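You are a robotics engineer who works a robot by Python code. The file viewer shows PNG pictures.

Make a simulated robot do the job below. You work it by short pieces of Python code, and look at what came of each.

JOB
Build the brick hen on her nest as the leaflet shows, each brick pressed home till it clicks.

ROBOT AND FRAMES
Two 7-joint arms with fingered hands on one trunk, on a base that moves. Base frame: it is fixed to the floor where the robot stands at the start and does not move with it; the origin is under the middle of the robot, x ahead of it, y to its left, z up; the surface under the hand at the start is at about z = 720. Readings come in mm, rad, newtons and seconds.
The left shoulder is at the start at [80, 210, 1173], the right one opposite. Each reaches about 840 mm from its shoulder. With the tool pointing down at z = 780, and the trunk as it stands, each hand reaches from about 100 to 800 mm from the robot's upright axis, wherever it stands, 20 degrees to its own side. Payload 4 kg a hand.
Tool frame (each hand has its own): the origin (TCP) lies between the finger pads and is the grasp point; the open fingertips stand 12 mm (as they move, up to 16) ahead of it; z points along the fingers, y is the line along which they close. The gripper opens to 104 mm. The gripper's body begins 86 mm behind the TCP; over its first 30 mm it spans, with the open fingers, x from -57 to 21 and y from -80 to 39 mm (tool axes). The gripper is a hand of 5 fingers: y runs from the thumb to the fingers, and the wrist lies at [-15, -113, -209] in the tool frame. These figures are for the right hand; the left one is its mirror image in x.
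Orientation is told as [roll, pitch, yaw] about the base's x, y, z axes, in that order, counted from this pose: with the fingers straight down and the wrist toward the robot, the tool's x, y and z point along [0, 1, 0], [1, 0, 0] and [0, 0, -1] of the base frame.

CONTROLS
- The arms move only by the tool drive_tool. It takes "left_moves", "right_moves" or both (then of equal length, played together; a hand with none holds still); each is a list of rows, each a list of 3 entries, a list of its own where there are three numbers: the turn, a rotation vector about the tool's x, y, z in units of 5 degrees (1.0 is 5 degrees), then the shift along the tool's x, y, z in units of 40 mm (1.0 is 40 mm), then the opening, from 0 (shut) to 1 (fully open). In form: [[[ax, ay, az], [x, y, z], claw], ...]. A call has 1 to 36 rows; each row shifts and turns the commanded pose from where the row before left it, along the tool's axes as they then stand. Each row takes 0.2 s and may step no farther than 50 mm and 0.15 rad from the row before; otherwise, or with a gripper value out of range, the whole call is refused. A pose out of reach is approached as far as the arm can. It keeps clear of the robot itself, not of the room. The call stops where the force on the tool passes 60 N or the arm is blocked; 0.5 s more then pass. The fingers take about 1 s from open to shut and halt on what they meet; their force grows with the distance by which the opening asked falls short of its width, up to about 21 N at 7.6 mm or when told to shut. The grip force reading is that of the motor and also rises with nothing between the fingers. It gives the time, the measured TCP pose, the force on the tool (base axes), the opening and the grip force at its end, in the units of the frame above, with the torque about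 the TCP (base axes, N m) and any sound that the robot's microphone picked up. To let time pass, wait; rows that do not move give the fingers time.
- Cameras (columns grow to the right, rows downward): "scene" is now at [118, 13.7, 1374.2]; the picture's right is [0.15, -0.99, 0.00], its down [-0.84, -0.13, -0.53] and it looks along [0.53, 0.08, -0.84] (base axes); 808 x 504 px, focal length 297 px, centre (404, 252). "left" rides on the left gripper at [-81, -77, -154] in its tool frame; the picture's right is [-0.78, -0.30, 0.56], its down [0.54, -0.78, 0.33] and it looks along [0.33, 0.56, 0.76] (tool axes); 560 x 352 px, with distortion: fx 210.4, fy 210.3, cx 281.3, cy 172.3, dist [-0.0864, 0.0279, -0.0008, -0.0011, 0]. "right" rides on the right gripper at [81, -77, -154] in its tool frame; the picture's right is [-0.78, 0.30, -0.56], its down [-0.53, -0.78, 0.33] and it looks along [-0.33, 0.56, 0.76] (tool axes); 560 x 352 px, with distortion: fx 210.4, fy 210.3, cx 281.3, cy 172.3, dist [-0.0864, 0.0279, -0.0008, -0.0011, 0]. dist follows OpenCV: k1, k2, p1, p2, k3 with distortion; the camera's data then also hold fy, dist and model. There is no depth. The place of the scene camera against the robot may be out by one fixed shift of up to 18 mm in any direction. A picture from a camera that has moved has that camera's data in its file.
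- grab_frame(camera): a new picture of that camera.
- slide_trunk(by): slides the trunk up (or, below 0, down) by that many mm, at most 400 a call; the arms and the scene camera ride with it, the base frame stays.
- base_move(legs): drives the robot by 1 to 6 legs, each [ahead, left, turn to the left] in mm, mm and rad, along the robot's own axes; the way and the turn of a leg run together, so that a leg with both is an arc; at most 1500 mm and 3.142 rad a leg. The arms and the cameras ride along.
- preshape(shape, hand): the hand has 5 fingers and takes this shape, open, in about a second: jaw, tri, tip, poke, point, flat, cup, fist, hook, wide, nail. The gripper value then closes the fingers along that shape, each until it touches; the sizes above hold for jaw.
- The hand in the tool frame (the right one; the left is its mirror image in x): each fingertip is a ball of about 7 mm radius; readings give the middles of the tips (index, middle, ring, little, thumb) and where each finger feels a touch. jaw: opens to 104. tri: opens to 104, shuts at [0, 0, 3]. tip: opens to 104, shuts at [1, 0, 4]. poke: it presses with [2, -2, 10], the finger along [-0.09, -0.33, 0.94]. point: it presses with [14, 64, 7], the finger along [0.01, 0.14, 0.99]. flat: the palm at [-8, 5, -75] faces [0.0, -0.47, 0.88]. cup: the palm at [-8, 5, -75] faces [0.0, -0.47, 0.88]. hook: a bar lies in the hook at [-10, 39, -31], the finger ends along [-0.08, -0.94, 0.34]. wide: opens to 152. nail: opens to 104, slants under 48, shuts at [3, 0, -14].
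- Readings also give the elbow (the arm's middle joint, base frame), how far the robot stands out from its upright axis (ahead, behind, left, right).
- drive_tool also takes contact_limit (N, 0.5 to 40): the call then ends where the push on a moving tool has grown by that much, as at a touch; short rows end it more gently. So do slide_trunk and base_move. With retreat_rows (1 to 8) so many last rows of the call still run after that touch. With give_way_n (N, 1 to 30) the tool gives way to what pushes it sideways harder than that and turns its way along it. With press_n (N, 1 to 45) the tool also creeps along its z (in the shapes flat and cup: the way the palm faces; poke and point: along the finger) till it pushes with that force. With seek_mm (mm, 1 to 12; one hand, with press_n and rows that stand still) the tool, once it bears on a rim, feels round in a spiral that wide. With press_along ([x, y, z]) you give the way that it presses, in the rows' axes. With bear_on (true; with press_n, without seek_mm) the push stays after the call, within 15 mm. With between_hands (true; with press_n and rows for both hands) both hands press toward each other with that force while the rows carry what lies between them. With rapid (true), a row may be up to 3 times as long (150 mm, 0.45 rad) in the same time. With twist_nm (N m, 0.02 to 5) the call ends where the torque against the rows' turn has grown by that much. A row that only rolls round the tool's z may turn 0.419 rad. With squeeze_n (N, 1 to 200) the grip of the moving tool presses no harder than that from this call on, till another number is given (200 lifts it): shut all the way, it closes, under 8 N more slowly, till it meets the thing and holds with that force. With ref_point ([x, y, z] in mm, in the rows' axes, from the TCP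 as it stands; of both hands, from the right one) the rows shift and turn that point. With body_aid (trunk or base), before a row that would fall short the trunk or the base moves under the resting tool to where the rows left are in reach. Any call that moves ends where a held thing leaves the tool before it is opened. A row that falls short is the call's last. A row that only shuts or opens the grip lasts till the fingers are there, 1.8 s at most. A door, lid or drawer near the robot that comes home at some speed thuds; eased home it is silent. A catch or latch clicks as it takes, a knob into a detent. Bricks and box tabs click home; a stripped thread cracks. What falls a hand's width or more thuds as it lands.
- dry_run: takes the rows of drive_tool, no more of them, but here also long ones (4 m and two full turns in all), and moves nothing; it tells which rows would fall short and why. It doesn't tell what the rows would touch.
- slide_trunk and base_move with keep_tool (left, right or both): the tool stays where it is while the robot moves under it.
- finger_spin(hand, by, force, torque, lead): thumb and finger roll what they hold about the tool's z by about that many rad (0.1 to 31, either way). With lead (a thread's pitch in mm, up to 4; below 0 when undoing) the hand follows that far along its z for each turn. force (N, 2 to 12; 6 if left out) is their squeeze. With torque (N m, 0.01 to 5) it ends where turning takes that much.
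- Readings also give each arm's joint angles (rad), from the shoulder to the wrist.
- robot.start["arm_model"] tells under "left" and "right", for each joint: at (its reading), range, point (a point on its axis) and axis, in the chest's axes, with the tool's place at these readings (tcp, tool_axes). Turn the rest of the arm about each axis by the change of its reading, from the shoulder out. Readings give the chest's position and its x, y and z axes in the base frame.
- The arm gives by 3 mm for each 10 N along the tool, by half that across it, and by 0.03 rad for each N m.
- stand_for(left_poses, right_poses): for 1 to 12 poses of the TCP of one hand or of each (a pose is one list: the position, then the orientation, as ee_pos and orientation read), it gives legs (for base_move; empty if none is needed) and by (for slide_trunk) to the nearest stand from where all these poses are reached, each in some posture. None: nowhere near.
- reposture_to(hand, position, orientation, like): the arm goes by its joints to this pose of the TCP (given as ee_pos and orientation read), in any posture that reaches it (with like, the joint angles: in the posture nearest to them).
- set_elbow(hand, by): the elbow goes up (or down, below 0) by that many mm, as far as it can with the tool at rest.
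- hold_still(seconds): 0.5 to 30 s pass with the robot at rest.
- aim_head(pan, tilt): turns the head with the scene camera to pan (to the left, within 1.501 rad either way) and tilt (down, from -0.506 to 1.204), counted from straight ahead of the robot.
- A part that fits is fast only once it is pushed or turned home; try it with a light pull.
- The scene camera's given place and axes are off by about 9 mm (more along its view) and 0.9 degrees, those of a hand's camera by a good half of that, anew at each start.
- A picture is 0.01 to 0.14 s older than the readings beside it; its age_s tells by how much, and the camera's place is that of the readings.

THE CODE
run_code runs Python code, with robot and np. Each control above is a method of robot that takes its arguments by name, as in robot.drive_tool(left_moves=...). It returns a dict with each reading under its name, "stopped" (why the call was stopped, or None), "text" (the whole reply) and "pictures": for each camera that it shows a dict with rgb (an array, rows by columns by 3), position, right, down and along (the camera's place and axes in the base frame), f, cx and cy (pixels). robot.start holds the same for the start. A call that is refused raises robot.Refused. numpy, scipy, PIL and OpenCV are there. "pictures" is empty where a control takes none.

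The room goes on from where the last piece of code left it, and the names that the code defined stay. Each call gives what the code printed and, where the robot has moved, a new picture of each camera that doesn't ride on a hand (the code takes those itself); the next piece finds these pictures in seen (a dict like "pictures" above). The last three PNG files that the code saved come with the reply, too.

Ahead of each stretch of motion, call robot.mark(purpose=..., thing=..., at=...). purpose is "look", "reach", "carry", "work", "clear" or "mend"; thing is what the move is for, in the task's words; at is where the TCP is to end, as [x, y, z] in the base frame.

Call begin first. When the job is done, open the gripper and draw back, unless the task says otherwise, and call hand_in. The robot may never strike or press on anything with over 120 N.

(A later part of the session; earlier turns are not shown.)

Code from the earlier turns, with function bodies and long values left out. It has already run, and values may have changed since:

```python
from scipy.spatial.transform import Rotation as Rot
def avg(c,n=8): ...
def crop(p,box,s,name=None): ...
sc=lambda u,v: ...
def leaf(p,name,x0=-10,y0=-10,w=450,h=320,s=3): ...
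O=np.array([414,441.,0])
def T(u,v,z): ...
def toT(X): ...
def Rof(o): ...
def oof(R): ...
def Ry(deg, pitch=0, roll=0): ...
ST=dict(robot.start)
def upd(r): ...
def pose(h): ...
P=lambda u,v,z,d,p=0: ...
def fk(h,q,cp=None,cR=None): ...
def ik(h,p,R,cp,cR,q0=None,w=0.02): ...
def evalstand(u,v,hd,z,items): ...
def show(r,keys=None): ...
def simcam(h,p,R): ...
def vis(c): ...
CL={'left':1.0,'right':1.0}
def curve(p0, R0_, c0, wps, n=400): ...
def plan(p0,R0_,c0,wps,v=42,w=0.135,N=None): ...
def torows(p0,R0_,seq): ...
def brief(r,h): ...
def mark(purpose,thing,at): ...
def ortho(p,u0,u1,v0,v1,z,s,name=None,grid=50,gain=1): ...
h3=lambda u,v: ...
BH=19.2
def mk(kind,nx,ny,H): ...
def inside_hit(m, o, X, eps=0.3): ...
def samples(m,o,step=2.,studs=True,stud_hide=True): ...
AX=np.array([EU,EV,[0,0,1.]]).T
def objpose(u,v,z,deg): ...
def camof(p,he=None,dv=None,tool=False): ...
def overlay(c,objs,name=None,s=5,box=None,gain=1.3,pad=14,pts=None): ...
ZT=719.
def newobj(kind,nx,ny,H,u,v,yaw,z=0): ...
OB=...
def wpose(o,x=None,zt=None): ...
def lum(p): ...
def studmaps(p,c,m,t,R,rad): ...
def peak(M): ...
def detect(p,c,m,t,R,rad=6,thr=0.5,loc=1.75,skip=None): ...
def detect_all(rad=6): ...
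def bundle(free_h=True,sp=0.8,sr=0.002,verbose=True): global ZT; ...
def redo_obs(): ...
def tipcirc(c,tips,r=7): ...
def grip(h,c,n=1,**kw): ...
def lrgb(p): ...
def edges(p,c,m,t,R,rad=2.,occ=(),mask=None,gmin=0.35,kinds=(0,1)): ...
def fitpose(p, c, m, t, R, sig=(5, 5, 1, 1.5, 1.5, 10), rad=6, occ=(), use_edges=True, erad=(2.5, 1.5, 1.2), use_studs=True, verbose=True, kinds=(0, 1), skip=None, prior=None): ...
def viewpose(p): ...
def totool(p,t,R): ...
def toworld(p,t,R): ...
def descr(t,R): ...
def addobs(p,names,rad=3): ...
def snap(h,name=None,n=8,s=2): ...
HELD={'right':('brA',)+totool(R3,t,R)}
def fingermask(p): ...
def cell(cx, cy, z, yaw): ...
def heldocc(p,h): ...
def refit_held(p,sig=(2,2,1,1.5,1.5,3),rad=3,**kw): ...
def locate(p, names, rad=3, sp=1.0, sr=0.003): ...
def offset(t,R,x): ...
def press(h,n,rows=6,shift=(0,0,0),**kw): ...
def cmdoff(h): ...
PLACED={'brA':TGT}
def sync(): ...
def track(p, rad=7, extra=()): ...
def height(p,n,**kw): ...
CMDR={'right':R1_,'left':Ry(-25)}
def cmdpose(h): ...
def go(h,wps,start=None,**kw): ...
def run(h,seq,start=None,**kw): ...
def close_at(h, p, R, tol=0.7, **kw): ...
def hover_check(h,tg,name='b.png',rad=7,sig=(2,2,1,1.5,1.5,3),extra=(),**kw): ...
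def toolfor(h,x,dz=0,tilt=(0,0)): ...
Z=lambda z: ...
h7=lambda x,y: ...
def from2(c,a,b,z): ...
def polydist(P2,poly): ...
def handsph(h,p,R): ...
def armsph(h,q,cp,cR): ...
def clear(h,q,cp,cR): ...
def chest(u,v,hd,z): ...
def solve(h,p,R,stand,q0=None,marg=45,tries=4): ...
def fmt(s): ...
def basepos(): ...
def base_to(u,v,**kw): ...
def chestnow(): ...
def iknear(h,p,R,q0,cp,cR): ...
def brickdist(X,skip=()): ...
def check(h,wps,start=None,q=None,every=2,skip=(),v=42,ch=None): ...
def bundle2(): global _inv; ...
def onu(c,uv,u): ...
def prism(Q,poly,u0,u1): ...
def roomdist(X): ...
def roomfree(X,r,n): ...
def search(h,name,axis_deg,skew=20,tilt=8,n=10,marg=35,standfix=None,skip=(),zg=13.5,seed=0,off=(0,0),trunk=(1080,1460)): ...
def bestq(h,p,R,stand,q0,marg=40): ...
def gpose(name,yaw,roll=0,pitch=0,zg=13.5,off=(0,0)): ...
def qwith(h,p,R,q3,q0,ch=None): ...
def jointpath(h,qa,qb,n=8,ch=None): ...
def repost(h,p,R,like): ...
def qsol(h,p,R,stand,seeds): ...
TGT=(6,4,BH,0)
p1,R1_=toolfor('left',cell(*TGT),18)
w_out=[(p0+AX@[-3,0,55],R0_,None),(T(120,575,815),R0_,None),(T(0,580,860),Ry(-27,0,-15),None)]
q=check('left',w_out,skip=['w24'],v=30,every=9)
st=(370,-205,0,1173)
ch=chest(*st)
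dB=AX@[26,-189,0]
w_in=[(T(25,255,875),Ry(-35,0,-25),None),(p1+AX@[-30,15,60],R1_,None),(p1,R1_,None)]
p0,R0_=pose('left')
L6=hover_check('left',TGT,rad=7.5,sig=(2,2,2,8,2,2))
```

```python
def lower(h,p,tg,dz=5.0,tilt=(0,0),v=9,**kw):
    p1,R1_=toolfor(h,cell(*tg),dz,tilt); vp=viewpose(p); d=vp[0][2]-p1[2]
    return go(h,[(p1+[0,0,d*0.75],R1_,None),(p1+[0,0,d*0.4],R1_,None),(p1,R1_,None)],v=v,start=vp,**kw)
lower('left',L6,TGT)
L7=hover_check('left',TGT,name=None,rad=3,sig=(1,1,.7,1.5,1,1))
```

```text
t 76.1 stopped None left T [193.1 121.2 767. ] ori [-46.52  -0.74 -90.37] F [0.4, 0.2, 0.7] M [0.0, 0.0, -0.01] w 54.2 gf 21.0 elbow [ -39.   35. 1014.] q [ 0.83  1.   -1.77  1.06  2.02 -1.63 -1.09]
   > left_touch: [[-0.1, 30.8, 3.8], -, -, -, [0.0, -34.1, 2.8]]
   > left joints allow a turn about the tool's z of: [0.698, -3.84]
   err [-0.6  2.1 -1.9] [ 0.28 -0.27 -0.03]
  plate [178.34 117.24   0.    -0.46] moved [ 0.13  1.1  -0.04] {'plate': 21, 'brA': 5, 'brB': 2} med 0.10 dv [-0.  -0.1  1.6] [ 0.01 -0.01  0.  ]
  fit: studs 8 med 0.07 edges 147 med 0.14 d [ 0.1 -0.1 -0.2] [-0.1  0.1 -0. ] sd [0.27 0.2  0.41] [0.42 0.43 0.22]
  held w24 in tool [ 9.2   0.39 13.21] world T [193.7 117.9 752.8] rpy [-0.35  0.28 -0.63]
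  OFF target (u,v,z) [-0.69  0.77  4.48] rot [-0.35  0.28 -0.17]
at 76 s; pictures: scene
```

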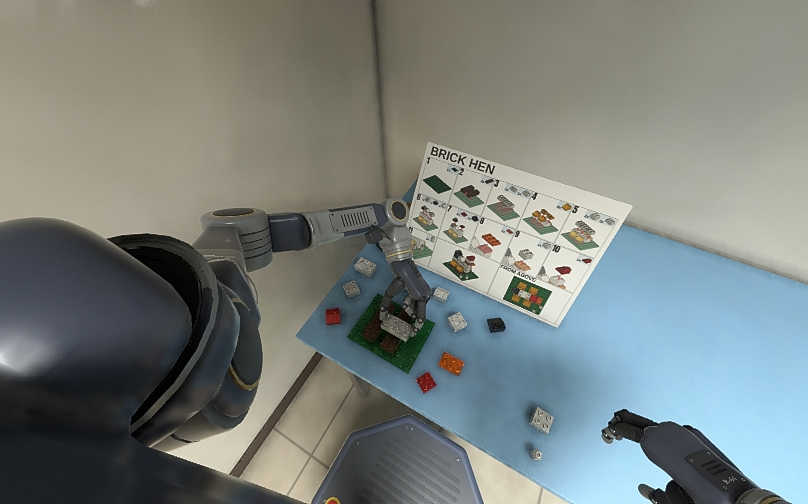

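```python
def vpress(h,n,rows=5,**kw):
    return press(h,n,rows,press_along=(pose(h)[1].T@[0,0,-1.]).tolist(),**kw)
mark('work','press the white 2x4 brick home (step 3)',toolfor('left',cell(*TGT))[0])
p1,R1_=toolfor('left',cell(*TGT),2.8); vp=viewpose(L7)
run('left',[(np.r_[p1[:2],vp[0][2]],R1_,0.0),(p1,R1_,0.0)],start=vp)
r=vpress('left',18,5)
L8=hover_check('left',TGT,name=None,rad=4,sig=(2,2,3,4,2,2))
```

```text
t 76.8 stopped None left T [194.7 118.1 765.9] ori [-46.29  -1.2  -90.37] F [0.6, -0.5, 1.9] M [0.02, -0.01, 0.04] w 54.2 gf 20.7 elbow [ -40.   30. 1014.] q [ 0.84  0.99 -1.77  1.07  2.02 -1.63 -1.1 ]
   > left_touch: [[-0.5, 31.3, 4.1], -, -, -, [-1.7, -32.6, 2.4]]
   > left joints allow a turn about the tool's z of: [0.698, -3.84]
t 77.9 stopped None left T [195.2 119.9 764.5] ori [-46.52  -1.43 -90.54] F [0.0, -0.4, 16.5] M [0.07, 0.01, -0.07] w 54.2 gf 21.0 elbow [ -36.   32. 1012.] q [ 0.82  0.99 -1.77  1.04  2.02 -1.64 -1.11]
   > left_touch: [[-0.5, 30.8, 3.6], -, -, -, [-2.5, -32.6, 2.9]]
   > left joints allow a turn about the tool's z of: [0.698, -3.84]
   tips [[-0.6, 33.1, 3.3], [10.1, -2.3, -58.8], [-3.1, -37.3, 3.2]]
  plate [178.61 116.68   0.    -0.58] moved [ 0.27 -0.56 -0.12] {'plate': 21, 'brA': 5, 'brB': 2} med 0.07 dv [-0.   0.   0.3] [0.02 0.02 0.  ]
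  fit: studs 8 med 0.09 edges 151 med 0.13 d [-0.3 -1.1  2.6] [1.6 1.1 1.2] sd [0.35 0.23 0.52] [0.43 0.48 0.25]
  held w24 in tool [ 6.58  0.18 12.19] world T [195.6 115.7 751.7] rpy [1.28 0.7  0.42]
  OFF target (u,v,z) [ 0.99 -0.86  3.32] rot [1.28 0.7  0.99]
at 78 s; pictures: scene
```

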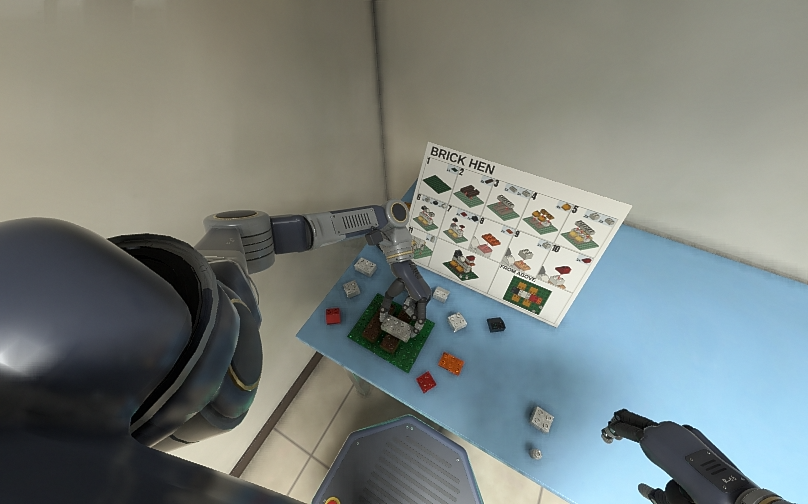

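```python
r=vpress('left',20,3,seek_mm=2.5)
L9=hover_check('left',TGT,name=None,rad=6,sig=(2,2,3,4,2,2))
```

```text
t 89.7 stopped stopped in row 3 (left hand): it sank and bears again, or is held from two sides; the commanded pose is now the measured one left T [196.2 125.5 759.7] ori [-46.18  -1.78 -91.11] F [-0.3, 0.3, 5.8] M [0.09, -0.02, -0.05] w 54.0 gf 20.7 elbow [ -34.   34. 1007.] q [ 0.8   0.96 -1.72  1.    1.99 -1.66 -1.13]
   > left_touch: [[-2.2, 31.2, 4.3], -, -, -, [-2.8, -33.1, 3.0]]
   > left joints allow a turn about the tool's z of: [0.698, -3.84]
   > the left tool went since the first touch: [5.0, -2.6, -3.7]
   > heard: click
   > stopped in row 3 (left hand): it sank and bears again, or is held from two sides; the commanded pose is now the measured one
   tips [[-1.8, 34.6, 3.2], [10.1, -2.3, -58.8], [-3.1, -37.3, 3.2]]
  plate [180.39 120.79   0.    -0.98] moved [ 1.78  4.12 -0.4 ] {'plate': 21, 'brA': 5, 'brB': 3} med 0.11 dv [-0.1 -0.2  1.1] [ 0.03 -0.01  0.  ]
  fit: studs 8 med 0.08 edges 149 med 0.16 d [ 0.1 -0.4 -0.1] [-1.  -0.2 -0.7] sd [0.35 0.25 0.5 ] [0.44 0.48 0.25]
  held w24 in tool [ 6.41  0.24 12.5 ] world T [196.7 120.6 747.5] rpy [ 0.62  0.13 -0.82]
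  OFF target (u,v,z) [ 0.27  0.12 -0.87] rot [0.63 0.12 0.15]
at 90 s; pictures: scene
```

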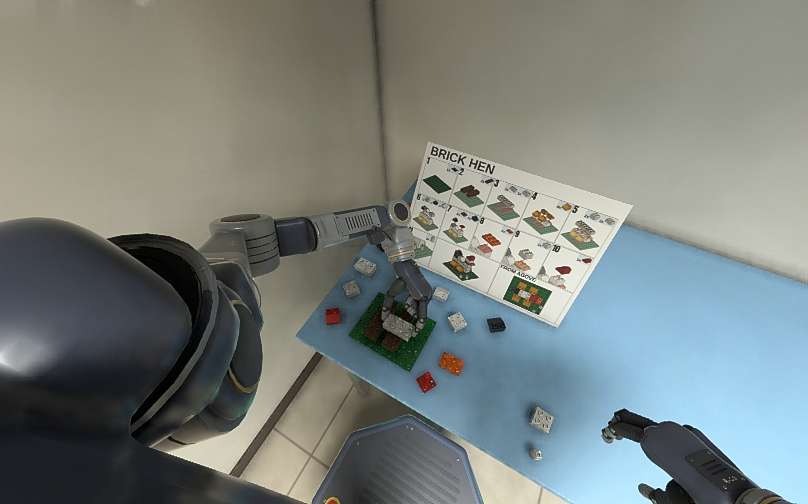

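```python
PLACED['w24']=TGT; sync()
crop(L9,(0,0,560,352),2,'l.png')
# fix the table height near what the fingertips showed
_b=bundle
o=OB['w23a']['x']
pg,Rg=gpose('w23a',o[3],0,zg=13,off=(8,0)); pg=pg+Rg[:,1]*0.3
p0,R0_=pose('left'); qn=np.array(ST['left_joint angles'])
w_up=[(p0+[0,0,55],R0_,0.76)]
q=check('left',w_up,skip=['w24'],every=5)
ph=pg+[0,0,70]
qb=np.array([0.13,-0.05,0.16,1.64,0.56,-1.24,-1.06])
for q3 in (0.1,-0.3,-0.6,-0.9):
    qb=qwith('left',ph,Rg,q3,qb); print(q3,qb.round(2),toT(fk('left',qb)[2][3]))
    if q3==-0.6: QB=qb.copy()
jointpath('left',q,QB,8)
HELDT=(Rg.T@(wpose(OB['w23a'])[0]-pg),Rg.T@wpose(OB['w23a'])[1])
bt,bR=objpose(*(cell(2.5,4,BH,0)+[0,0,ZT,0])); R1_=bR@HELDT[1].T; p1=bt-R1_@HELDT[0]
qq=check('left',[(pg,Rg,.5)],start=(ph,Rg),q=QB,skip=['w23a'],every=5)
check('left',[(pg+[0,0,90],Rg,.5),(p1+[0,0,70],R1_,.5),(p1,R1_,.5)],start=(pg,Rg),q=qq,skip=['w23a'])
print('by rows only'); check('left',[(p0+[0,0,70],R0_,.7),(ph+[0,0,20],Rg,.5),(pg,Rg,.5),],skip=['w23a','w24'])
```

```text
2 [196. 126. 815.] err 0 hand 68(17) arm 75 wall 107 tab 86 brick 58(10 brB) q [ 0.86  1.04 -1.69  1.16  2.04 -1.7  -1.  ] el [ -49.   30. 1025.]
0.1 [ 0.24  0.19  0.1   1.81  0.52 -1.62 -0.9 ] [154.1 -89.2 875.7]
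-0.3 [ 0.59  0.2  -0.3   1.81  0.58 -1.58 -0.84] [133.9 -95.9 876.2]
-0.6 [ 0.85  0.22 -0.6   1.81  0.62 -1.55 -0.79] [ 116.  -101.1  877.9]
-0.9 [ 1.1   0.28 -0.9   1.81  0.69 -1.5  -0.73] [  91.3 -107.2  882.2]
  0.12 [221. 133. 808.] hand 80 arm 87 wall 121 brick 24 el [-35.  18. 997.]
  0.25 [240. 147. 805.] hand 94 arm 101 wall 137 brick 22 el [-19.   4. 971.]
  0.38 [253. 166. 805.] hand 108 arm 118 wall 156 brick 32 el [ -0. -11. 948.]
  0.50 [256. 188. 808.] hand 96 arm 136 wall 176 brick 48 el [ 20. -27. 927.]
  0.62 [247. 211. 811.] hand 84 arm 155 wall 199 brick 57 el [ 42. -45. 910.]
  0.75 [226. 230. 814.] hand 73 arm 176 wall 222 brick 58 el [ 66. -63. 896.]
  0.88 [192. 241. 813.] hand 68 arm 199 wall 247 brick 56 el [ 91. -82. 885.]
  1.00 [147. 238. 809.] hand 71 arm 224 wall 230 brick 51 el [ 116. -101.  878.]
2 [147. 238. 739.] err 0 hand 37(2) arm 190 wall 230 tab 21 brick 25(4 plate) q [ 0.88  0.12 -0.6   1.65  0.59 -1.37 -0.96] el [ 139. -122.  874.]
1 [147. 230. 795.] err 0 hand 72(2) arm 225 wall 230 tab 77 brick 60(4 brA) q [ 0.87  0.16 -0.59  1.81  0.6  -1.53 -0.84] el [ 128. -113.  876.]
3 [147. 200. 827.] err 0 hand 109(3) arm 278 wall 247 tab 90 brick 78(4 w24) q [ 0.89  0.05 -0.58  2.03  0.48 -1.59 -0.67] el [ 154. -134.  874.]
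5 [148. 162. 830.] err 0 hand 140(3) arm 325 wall 273 tab 99 brick 72(4 w24) q [ 0.9  -0.19 -0.55  2.22  0.26 -1.52 -0.56] el [ 212. -179.  883.]
7 [148. 132. 810.] err 0 hand 155(3) arm 348 wall 297 tab 92 brick 50(4 w24) q [ 0.88 -0.46 -0.49  2.28  0.09 -1.3  -0.51] el [ 269. -227.  913.]
9 [148. 122. 764.] err 0 hand 142(3) arm 334 wall 297 tab 46 brick 16(2 brA) q [ 0.86 -0.56 -0.39  2.18  0.16 -1.11 -0.63] el [ 288. -244.  929.]
by rows only
1 [190. 141. 814.] err 0 hand 54(17) arm 61 wall 113 tab 85 brick 63(10 brB) q [ 0.81  1.06 -1.67  1.07  2.05 -1.73 -1.04] el [ -43.   41. 1028.]
3 [183. 156. 825.] err 0 hand 102(17) arm 109 wall 84 tab 103 brick 72(2 brB) q [ 0.98  1.09 -1.66  1.29  1.97 -1.55 -0.9 ] el [ -72.    8. 1038.]
5 [175. 174. 829.] err 0 hand 102(12) arm 157 wall 64 tab 107 brick 80(2 brB) q [ 1.13  1.11 -1.66  1.49  1.84 -1.36 -0.75] el [ -92.  -28. 1044.]
7 [165. 196. 828.] err 0 hand 93(12) arm 194 wall 54 tab 106 brick 87(4 brA) q [ 1.25  1.12 -1.69  1.64  1.66 -1.16 -0.59] el [-102.  -58. 1045.]
9 [158. 212. 820.] err 0 hand 90(12) arm 226 wall 52 tab 101 brick 80(4 brA) q [ 1.36  1.08 -1.76  1.8   1.36 -0.97 -0.36] el [-104.  -89. 1037.]
11 [149. 233. 786.] err 0 hand 64(2) arm 218 wall 65 tab 68 brick 53(4 brA) q [ 1.4   0.98 -1.84  1.78  1.09 -0.84 -0.25] el [ -91. -102. 1012.]
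13 [147. 238. 739.] err 0 hand 37(2) arm 190 wall 76 tab 21 brick 25(4 plate) q [ 1.39  0.91 -1.9   1.65  1.08 -0.75 -0.34] el [ -80. -101.  996.]
at 90 s; pictures: l.png
```

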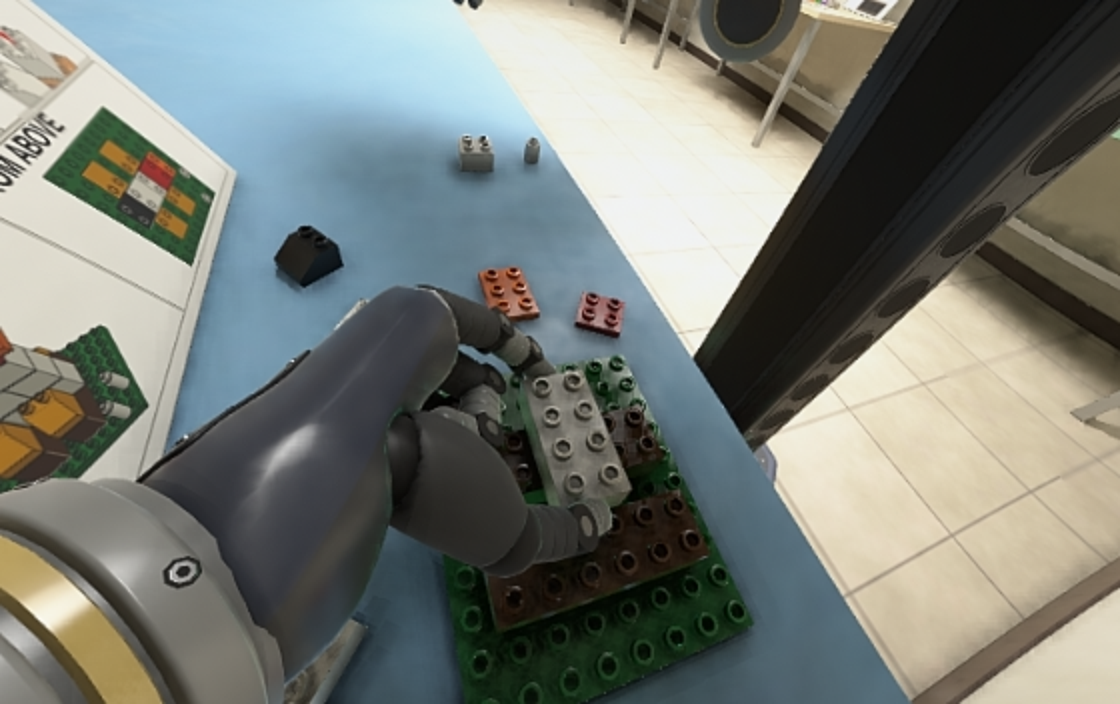

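```python
qb=qwith('left',ph,Rg,0.1,QB); QB=qb
w_up=[(p0+[0,0,75],R0_,0.76)]
q=check('left',w_up,skip=['w24'],every=5); jointpath('left',q,QB,6)
qq=check('left',[(pg,Rg,.5)],start=(ph,Rg),q=QB,skip=['w23a'],every=5)
check('left',[(pg+[0,0,90],Rg,.5),(p1+[0,0,70],R1_,.5),(p1,R1_,.5)],start=(pg,Rg),q=qq,skip=['w23a'],every=3)
CMDR['left']=pose('left')[1]
def release(h,c,up=60,c2=None,then=(),v=42):
    # ease off, open, and rise straight before going on
    pc,Rc=cmdpose(h); pa_=pose(h)[0]; seq=[]
    if pa_[2]-pc[2]>3: seq.append((np.r_[pc[:2],pa_[2]-1.5],Rc,CL[h]))
    pb=np.r_[(pc[:2]+pa_[:2])/2,pa_[2]]
    seq+=[(pb,Rc,c),(pb+[0,0,1],Rc,c),(pb+[0,0,10],Rc,c)]
    top=pb+[0,0,up]; c2=c if c2 is None else c2
    seq+=plan(seq[-1][0],Rc,c,[(top,Rc,c2)]+list(then),v)
    rows=torows(pc,Rc,seq); d=robot.dry_run(**{h+'_moves':rows})
    if 'every row is in reach' not in d['text']: print(d['text']); raise RuntimeError('reach')
    r=run(h,seq,start=(pc,Rc))
    if r['stopped']: raise RuntimeError('stopped')
    return r
mark('clear','white 2x4 brick (step 3)',p0+[0,0,75])
release('left',0.72,75,0.6)
mark('reach','white 2x3 brick (step 3)',pg)
repost('left',ph,Rg,QB)
LA=snap('left'); 
def refit_obj(p,n,sig=(3,3,.3,.2,.2,6),rad=4,**kw):
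    t,R=fitpose(p,camof(p),OB[n]['m'],*wpose(OB[n]),sig=sig,rad=rad,**kw); old=OB[n]['x'].copy(); OB[n]['x'][:2]=((t-O)@AX)[:2]; OB[n]['x'][3]=np.degrees(Rot.from_matrix(AX.T@R).as_euler('xyz')[2]); print('  ',n,OB[n]['x'].round(1),'was',old.round(1))
track(LA,6,extra=['wsl','w22a','w23b','w22b']); height(LA,'w24'); refit_obj(LA,'w23a')
crop(LA,(0,0,560,352),2,'l.png')
```

```text
2 [196. 126. 835.] err 0 hand 78(17) arm 85 wall 102 tab 106 brick 78(10 brB) q [ 0.87  1.07 -1.67  1.21  2.06 -1.72 -0.95] el [ -54.   29. 1032.]
  0.17 [254. 157. 844.] hand 93 arm 100 wall 138 brick 62 el [-18.  32. 990.]
  0.33 [293. 192. 858.] hand 116 arm 123 wall 178 brick 98 el [ 22.  24. 954.]
  0.50 [305. 228. 871.] hand 105 arm 147 wall 218 brick 109 el [ 62.   8. 924.]
  0.67 [283. 256. 869.] hand 85 arm 169 wall 254 brick 107 el [ 98. -18. 900.]
  0.83 [229. 265. 847.] hand 70 arm 192 wall 265 brick 86 el [130. -51. 884.]
  1.00 [147. 238. 809.] hand 71 arm 224 wall 230 brick 51 el [154. -89. 876.]
2 [147. 238. 739.] err 0 hand 37(2) arm 190 wall 230 tab 21 brick 25(4 plate) q [ 0.24  0.1   0.1   1.65  0.54 -1.41 -1.02] el [ 160. -115.  874.]
2 [147. 214. 819.] err 0 hand 96(2) arm 254 wall 235 tab 90 brick 77(4 brA) q [ 0.25  0.11  0.11  1.93  0.51 -1.64 -0.84] el [ 160. -111.  874.]
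5 [148. 162. 830.] err 0 hand 140(3) arm 326 wall 273 tab 97 brick 72(4 w24) q [ 0.22 -0.16  0.06  2.22  0.31 -1.48 -0.45] el [ 177. -191.  881.]
8 [148. 122. 779.] err 0 hand 148(3) arm 341 wall 297 tab 61 brick 24(2 w24) q [ 0.22 -0.47 -0.    2.22  0.16 -1.12 -0.26] el [ 195. -276.  916.]
9 [148. 122. 764.] err 0 hand 142(3) arm 334 wall 297 tab 46 brick 16(2 brA) q [ 0.22 -0.49 -0.    2.18  0.16 -1.06 -0.27] el [ 196. -280.  919.]
t 91.3 stopped None left T [195.3 126.  835.4] ori [-45.89  -1.89 -90.88] F [0.6, -0.6, -0.1] M [-0.03, 0.01, 0.01] w 60.1 gf 0.1 elbow [ -55.   26. 1033.] q [ 0.88  1.06 -1.66  1.22  2.04 -1.72 -0.95]
   > left joints allow a turn about the tool's z of: [0.873, -3.84]
t 94.8 stopped None left T [147.1 237.9 808.3] ori [  0.     0.23 -39.26] F [-0.3, 0.7, 0.0] M [0.02, 0.0, 0.02] w 62.5 gf 0.1 elbow [153. -90. 875.] q [ 0.26  0.18  0.08  1.81  0.52 -1.62 -0.9 ]
  plate [178.35 118.78   0.    -0.61] moved [-2.04 -2.01  0.37] {'plate': 38, 'brA': 12, 'brB': 8, 'w24': 8, 'wsl': 2, 'w22a': 4, 'w23b': 5} med 0.09 dv [-0.9 -1.3  0.3] [ 0.3   0.16 -0.1 ]
  fit: studs 8 med 0.06 edges 118 med 0.13 d [-0.1  0.3  0.1] [0.3 0.1 0.1] sd [0.19 0.19 0.41] [0.52 0.5  0.12]
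  OFF target (u,v,z) [-0.13  0.28  0.09] rot [0.26 0.06 0.15]
  fit: studs 6 med 0.14 edges 155 med 0.19 d [ 0.2  0.3 -0.1] [-0.  0. -0.] sd [0.17 0.14 0.29] [0.19 0.19 0.34]
   w23a [140.6 243.2   0.  -39.1] was [140.3 243.    0.  -39.1]
at 95 s; pictures: scene, l.png
```

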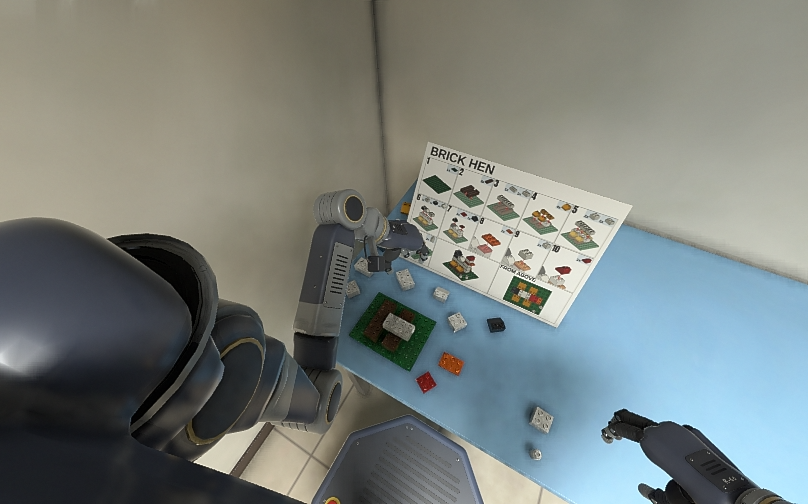

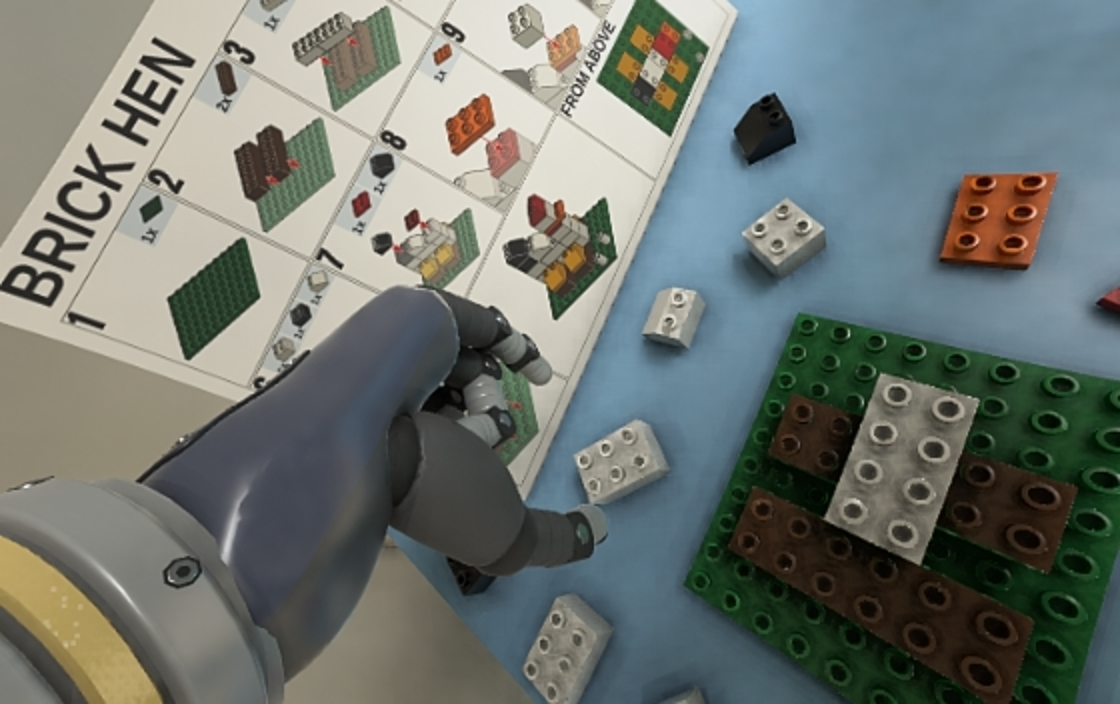

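```python
def pick(h,n,p,pg,Rg,c=0.47,v=20,via=30,sig=(3,3,1,1,1.5,5),name=None):
    go(h,[(pg+[0,0,via],Rg,c+.02),(pg,Rg,c)],v=v,start=viewpose(p),quiet=True); brief(ST,h)
    grip(h,0.0)
    OB[n]['held']=True
    q=snap(h); t,R=fitpose(q,camof(q),OB[n]['m'],*wpose(OB[n]),sig=(sig[0],sig[1],2)+tuple(sig[3:]),rad=4); HELD[h]=(n,)+totool(q,t,R); print('  ',descr(t,R),'in tool',HELD[h][1].round(2))
    if name: overlay(camof(q),[(OB[n]['m'],(t,R))],name,s=8,pad=30,gain=1.4)
    return q
pg,Rg=gpose('w23a',OB['w23a']['x'][3],0,zg=13,off=(7,0))
LB=pick('left','w23a',LA,pg,Rg,name='a.png')
TGT=(2.5,4,BH,0)
p1,R1_=toolfor('left',cell(*TGT)+[-2.5,0,0,0],13)
mark('carry','white 2x3 brick (step 3)',toolfor('left',cell(*TGT))[0])
p0,R0_=cmdpose('left')
go('left',[(p0+[0,0,85],R0_,None),(p1+AX@[-6,10,55],R1_,None),(p1+AX@[-2,0,15],R1_,None),(p1,R1_,None)])
LC=hover_check('left',TGT,rad=5,sig=(1.5,1.5,1,1.5,4,2))
```

```text
t 96.4 stopped None left T [146.4 239.  739.2] ori [ -0.29   0.   -39.09] F [0.5, 0.3, 0.2] M [0.01, -0.02, 0.01] w 48.8 gf 0.0 elbow [ 161. -112.  875.] q [ 0.25  0.1   0.09  1.65  0.54 -1.41 -1.01]
   > left joints allow a turn about the tool's z of: [2.793, -4.189]
t 98.3 stopped None left T [146.9 238.9 739.6] ori [ -0.29   0.   -39.09] F [-0.1, -0.4, -0.3] M [-0.03, -0.03, 0.04] w 27.1 gf 20.9 elbow [ 160. -115.  875.] q [ 0.25  0.1   0.08  1.65  0.54 -1.41 -1.01]
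   > left_touch: [[-3.7, 16.0, 4.2], -, -, -, [-0.3, -15.6, 2.9]]
   > left joints allow a turn about the tool's z of: [2.793, -4.189]
   tips [[-3.3, 19.1, 4.1], [9.3, -3.6, -54.3], [24.7, -7.0, -60.6], [35.9, -7.5, -67.1], [0.3, -21.3, 3.5]]
  fit: studs 5 med 0.16 edges 94 med 0.18 d [-0.   2.5 -0.1] [-0.6  0.7 -4.3] sd [0.43 0.52 0.85] [0.61 0.58 0.46]
   T [142.2 245.2 722.6] rpy [ -0.67   0.66 -43.43] in tool [ 7.7   1.93 16.92]
t 100.8 stopped None left T [142.9 117.4 779.7] ori [-1.49 -0.74  3.83] F [0.9, 0.9, 3.1] M [-0.04, 0.04, 0.01] w 25.5 gf 20.9 elbow [ 200. -286.  922.] q [ 0.22 -0.51  0.01  2.23  0.14 -1.08 -0.18]
   > left_touch: [[-3.6, 15.9, 4.3], -, -, -, [-2.2, -15.8, 3.0]]
   > left joints allow a turn about the tool's z of: [1.396, -1.571]
   err [-0.4 -0.2  1.3] [-0.12 -0.49 -0.1 ]
  plate [177.77 118.77   0.    -0.56] moved [-0.58 -0.01  0.05] {'plate': 29, 'brA': 5, 'brB': 6, 'w24': 8} med 0.09 dv [0.  0.  0.1] [ 0.01  0.13 -0.  ]
  fit: studs 5 med 0.06 edges 87 med 0.30 d [ 4.1 -0.5 -1.3] [ -0.5 -10.6   2.8] sd [0.41 0.36 0.6 ] [0.62 0.56 0.37]
  held w23a in tool [ 3.67  1.13 18.31] world T [139.7 118.6 761.4] rpy [ -0.64 -10.91   2.38]
  OFF target (u,v,z) [ 1.88 -0.61 13.03] rot [ -0.46 -10.92   2.87]
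at 101 s; pictures: scene, a.png, b.png
```

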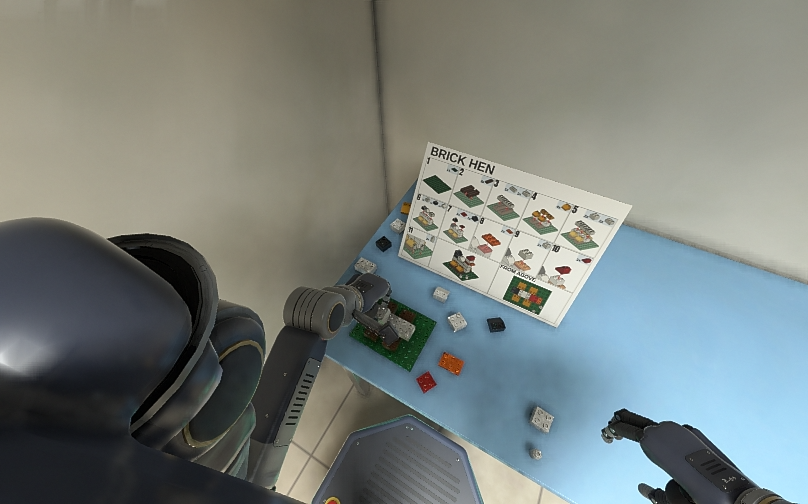

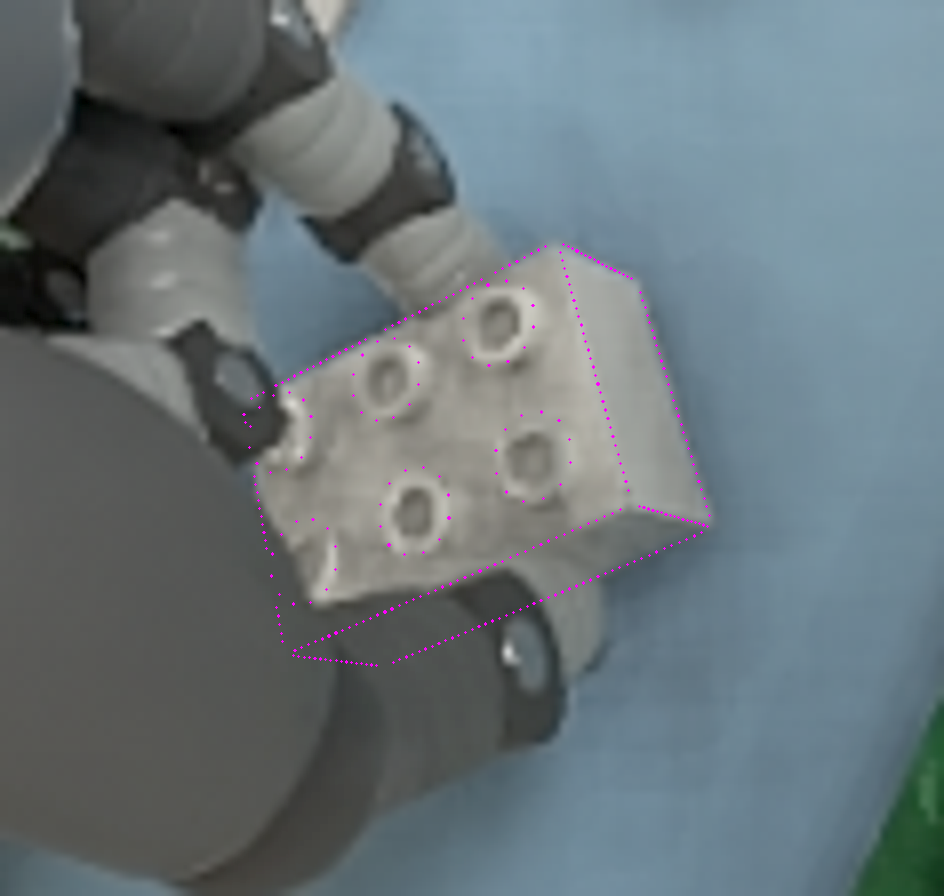

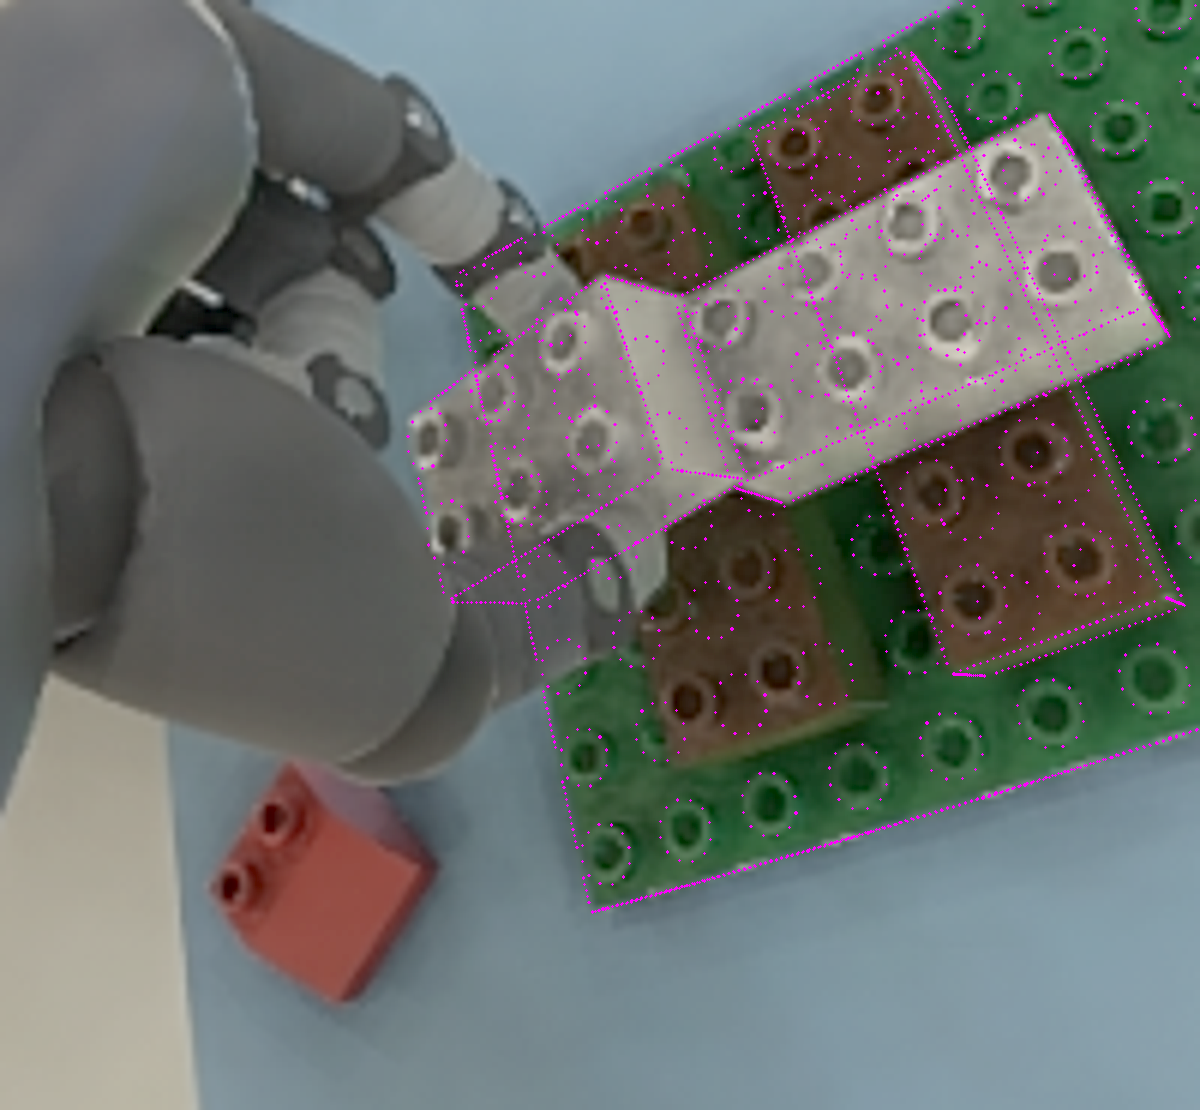

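```python
mark('mend','white 2x3 brick (step 3)',toolfor('left',cell(*TGT),8)[0])
p1,R1_=toolfor('left',cell(*TGT)+[-4,0,0,0],12); vp=viewpose(LC)
go('left',[(vp[0]+AX@[-5,0,3],vp[1],None),(p1+AX@[-2,0,3],R1_,None),(p1,R1_,None)],start=vp,v=8,w=0.08)
LD=hover_check('left',TGT,rad=4,sig=(1.5,1.5,1,1.5,4,2))
```

```text
t 102.3 stopped None left T [142.2 117.2 776.2] ori [ 9.51 -1.2   0.9 ] F [0.3, 0.4, -0.4] M [0.0, -0.01, -0.03] w 25.3 gf 21.6 elbow [ 193. -294.  929.] q [ 0.19 -0.55 -0.13  2.23 -0.17 -1.01 -0.11]
   > left_touch: [[-3.2, 15.1, 3.5], -, -, -, [-3.2, -16.3, 3.1]]
   > left joints allow a turn about the tool's z of: [1.396, -0.524]
   err [ 1.7 -0.4 -1.6] [ 0.49 -0.02 -0.11]
  plate [181.15 120.03   0.    -0.67] moved [ 3.38  1.26 -0.11] {'plate': 28, 'brA': 6, 'brB': 6, 'w24': 8} med 0.07 dv [-0.2 -0.1 -0.1] [ 0.04  0.1  -0.  ]
  fit: studs 5 med 0.07 edges 92 med 0.19 d [-1.4 -0.3  0.7] [0.  5.8 0.9] sd [0.45 0.4  0.56] [0.62 0.58 0.4 ]
  held w23a in tool [ 5.14  0.9  17.84] world T [133.9 118.3 759.4] rpy [-0.33  5.84  0.54]
  OFF target (u,v,z) [-7.25 -2.22 11.08] rot [-0.32  5.84  1.22]
at 102 s; pictures: scene, b.png
```

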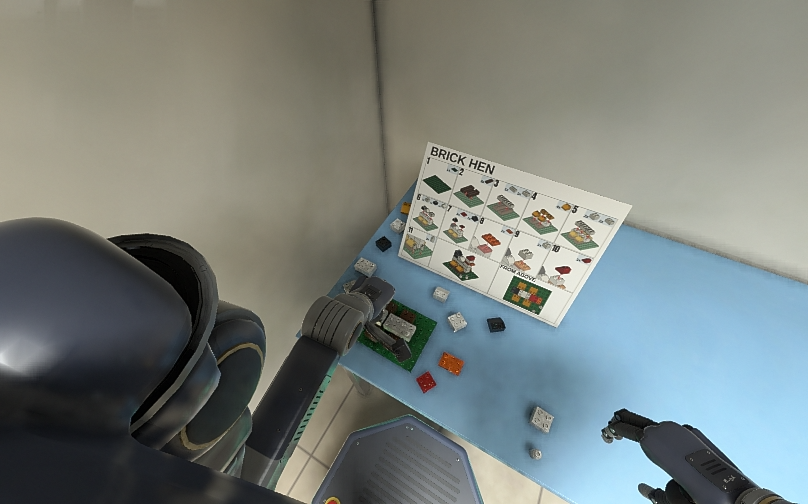

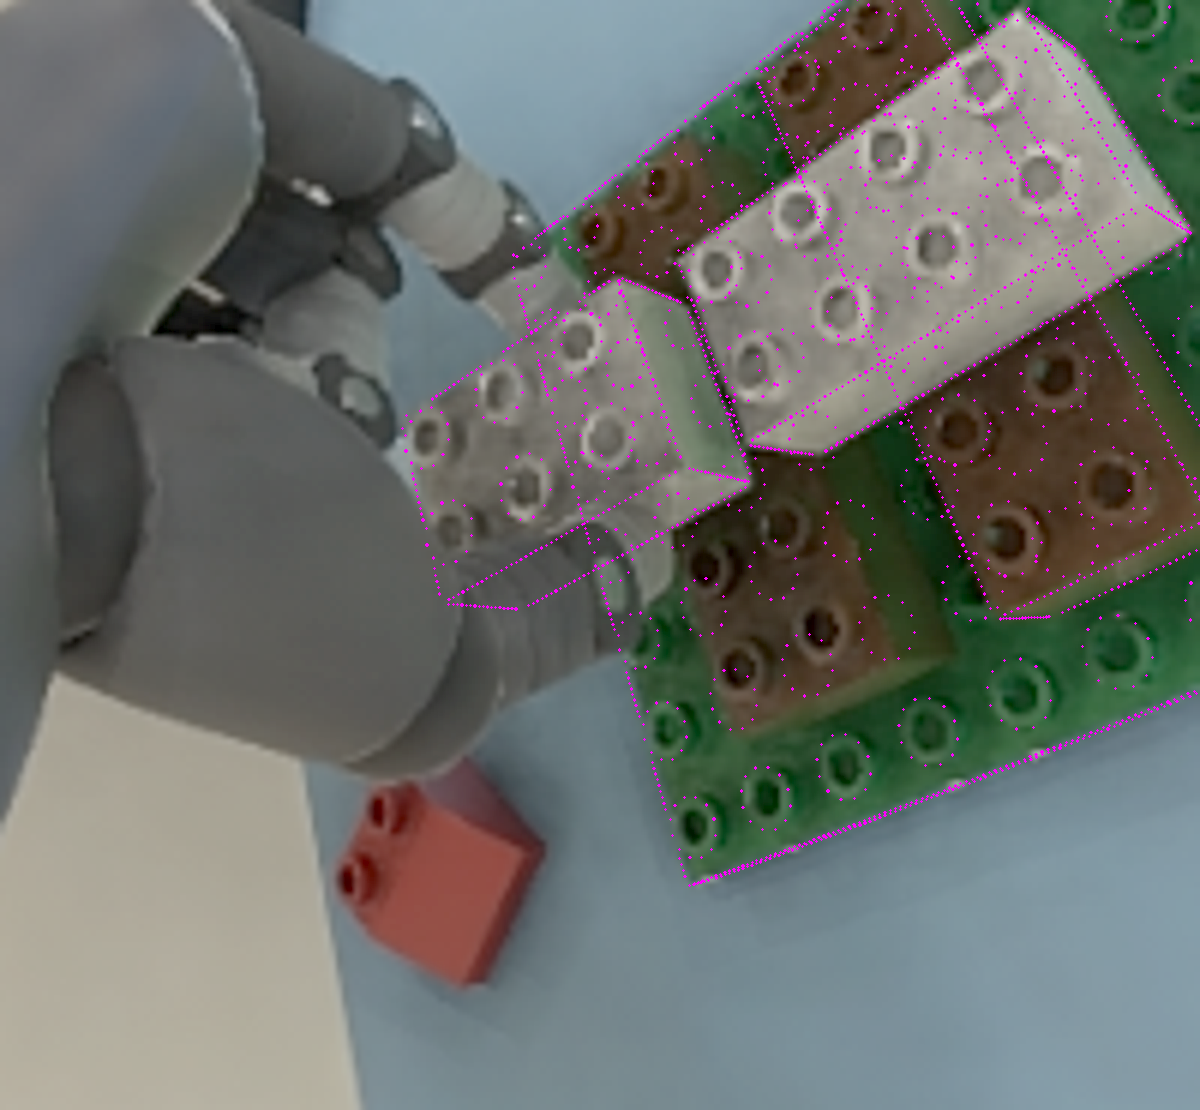

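```python
mark('carry','white 2x3 brick (step 3)',toolfor('left',cell(*TGT))[0])
p1,R1_=toolfor('left',cell(*TGT)+[-1.5,0,0,0],6.5); vp=viewpose(LD)
go('left',[(p1+AX@[-3,0,4],R1_,None),(p1,R1_,None)],start=vp,v=4,w=0.05)
LE=hover_check('left',TGT,name=None,rad=4,sig=(1,1,1,1,2,1.5))
```

```text
t 103.8 stopped None left T [146.2 119.2 773. ] ori [ 3.84 -1.43 -0.3 ] F [0.4, -1.3, 0.4] M [0.02, 0.02, 0.0] w 24.2 gf 20.9 elbow [ 187. -293.  928.] q [ 0.18 -0.53 -0.03  2.22  0.04 -1.01 -0.2 ]
   > left_touch: [[0.3, 14.8, 3.8], -, -, -, [-5.5, -16.2, 3.0]]
   > left joints allow a turn about the tool's z of: [1.396, -0.524]
   err [0.3 0.  0.7] [0.09 0.07 0.12]
  plate [186.16 117.78   0.    -0.49] moved [ 5.01 -2.25  0.17] {'plate': 28, 'brA': 5, 'brB': 6, 'w24': 8} med 0.09 dv [-0.3  0.1 -0.3] [0.09 0.16 0.  ]
  fit: studs 1 med 0.05 edges 60 med 0.31 d [ 1.1  1.3 -0.3] [-0.4 -0.8  1.8] sd [0.44 0.52 0.82] [0.73 0.81 0.79]
  held w23a in tool [ 3.99  2.21 18.07] world T [140.7 122.  755. ] rpy [-0.42 -0.53  1.  ]
  OFF target (u,v,z) [-5.43  3.87  6.67] rot [-0.42 -0.53  1.49]
at 104 s; pictures: scene
```

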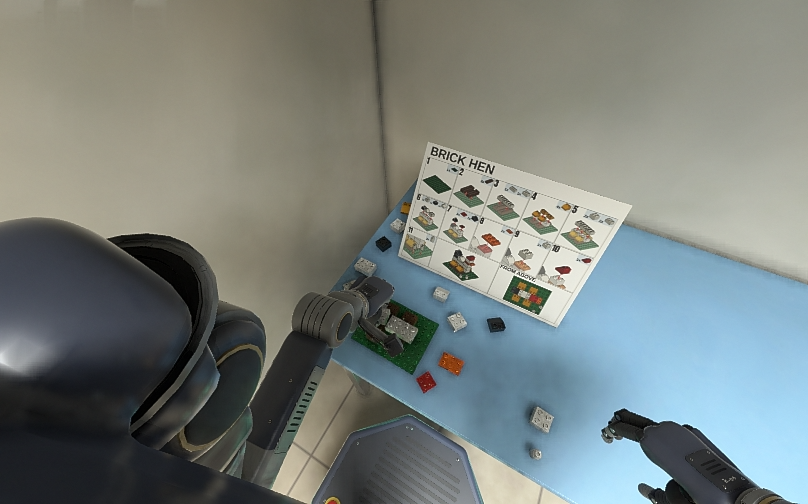

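```python
print(ST['left_fingertips'])
n,t,R=HELD['left']; t,R=toworld(LE,t,R)
best=None
for dyaw in (-6,-12,6):
    t2,R2_=fitpose(LE,camof(LE),OB[n]['m'],t,R@Rot.from_euler('z',np.radians(dyaw)).as_matrix(),sig=(3,3,1,2,5,5),rad=5); offset(t2,R2_,cell(*TGT))
    if dyaw==-12: best=(t2,R2_)
crop(LE,(200,130,420,310),6,'a.png')
overlay(camof(LE),[(OB[n]['m'],best),(OB['w24']['m'],wpose(OB['w24']))],'b.png',s=8,pad=20)
```

```text
[[0.1, 19.2, 3.7], [8.8, -1.6, -58.9], [24.8, -3.4, -66.1], [37.3, -5.8, -70.3], [-6.5, -20.6, 2.8]]
  fit: studs 1 med 0.03 edges 53 med 0.30 d [ 0.1 -2.7 -0.2] [0.7 1.3 2.9] sd [0.56 0.71 0.86] [1.29 1.34 1.03]
  OFF target (u,v,z) [-5.58  1.15  6.53] rot [ 0.4   0.72 -1.6 ]
  fit: studs 1 med 0.12 edges 67 med 0.39 d [-0.4  1.5 -0.1] [1.1 0.8 9.6] sd [0.62 0.65 0.85] [0.98 0.87 1.08]
  OFF target (u,v,z) [-5.56  5.38  6.57] rot [ 0.72  0.11 -0.91]
  fit: studs 4 med 0.04 edges 84 med 0.16 d [-1.2 -2.   0.5] [1.7 0.2 3.3] sd [0.41 0.5  0.64] [0.71 0.63 0.4 ]
  OFF target (u,v,z) [-6.37  1.71  7.18] rot [ 1.28 -0.24 10.76]
at 104 s; pictures: a.png, b.png
```

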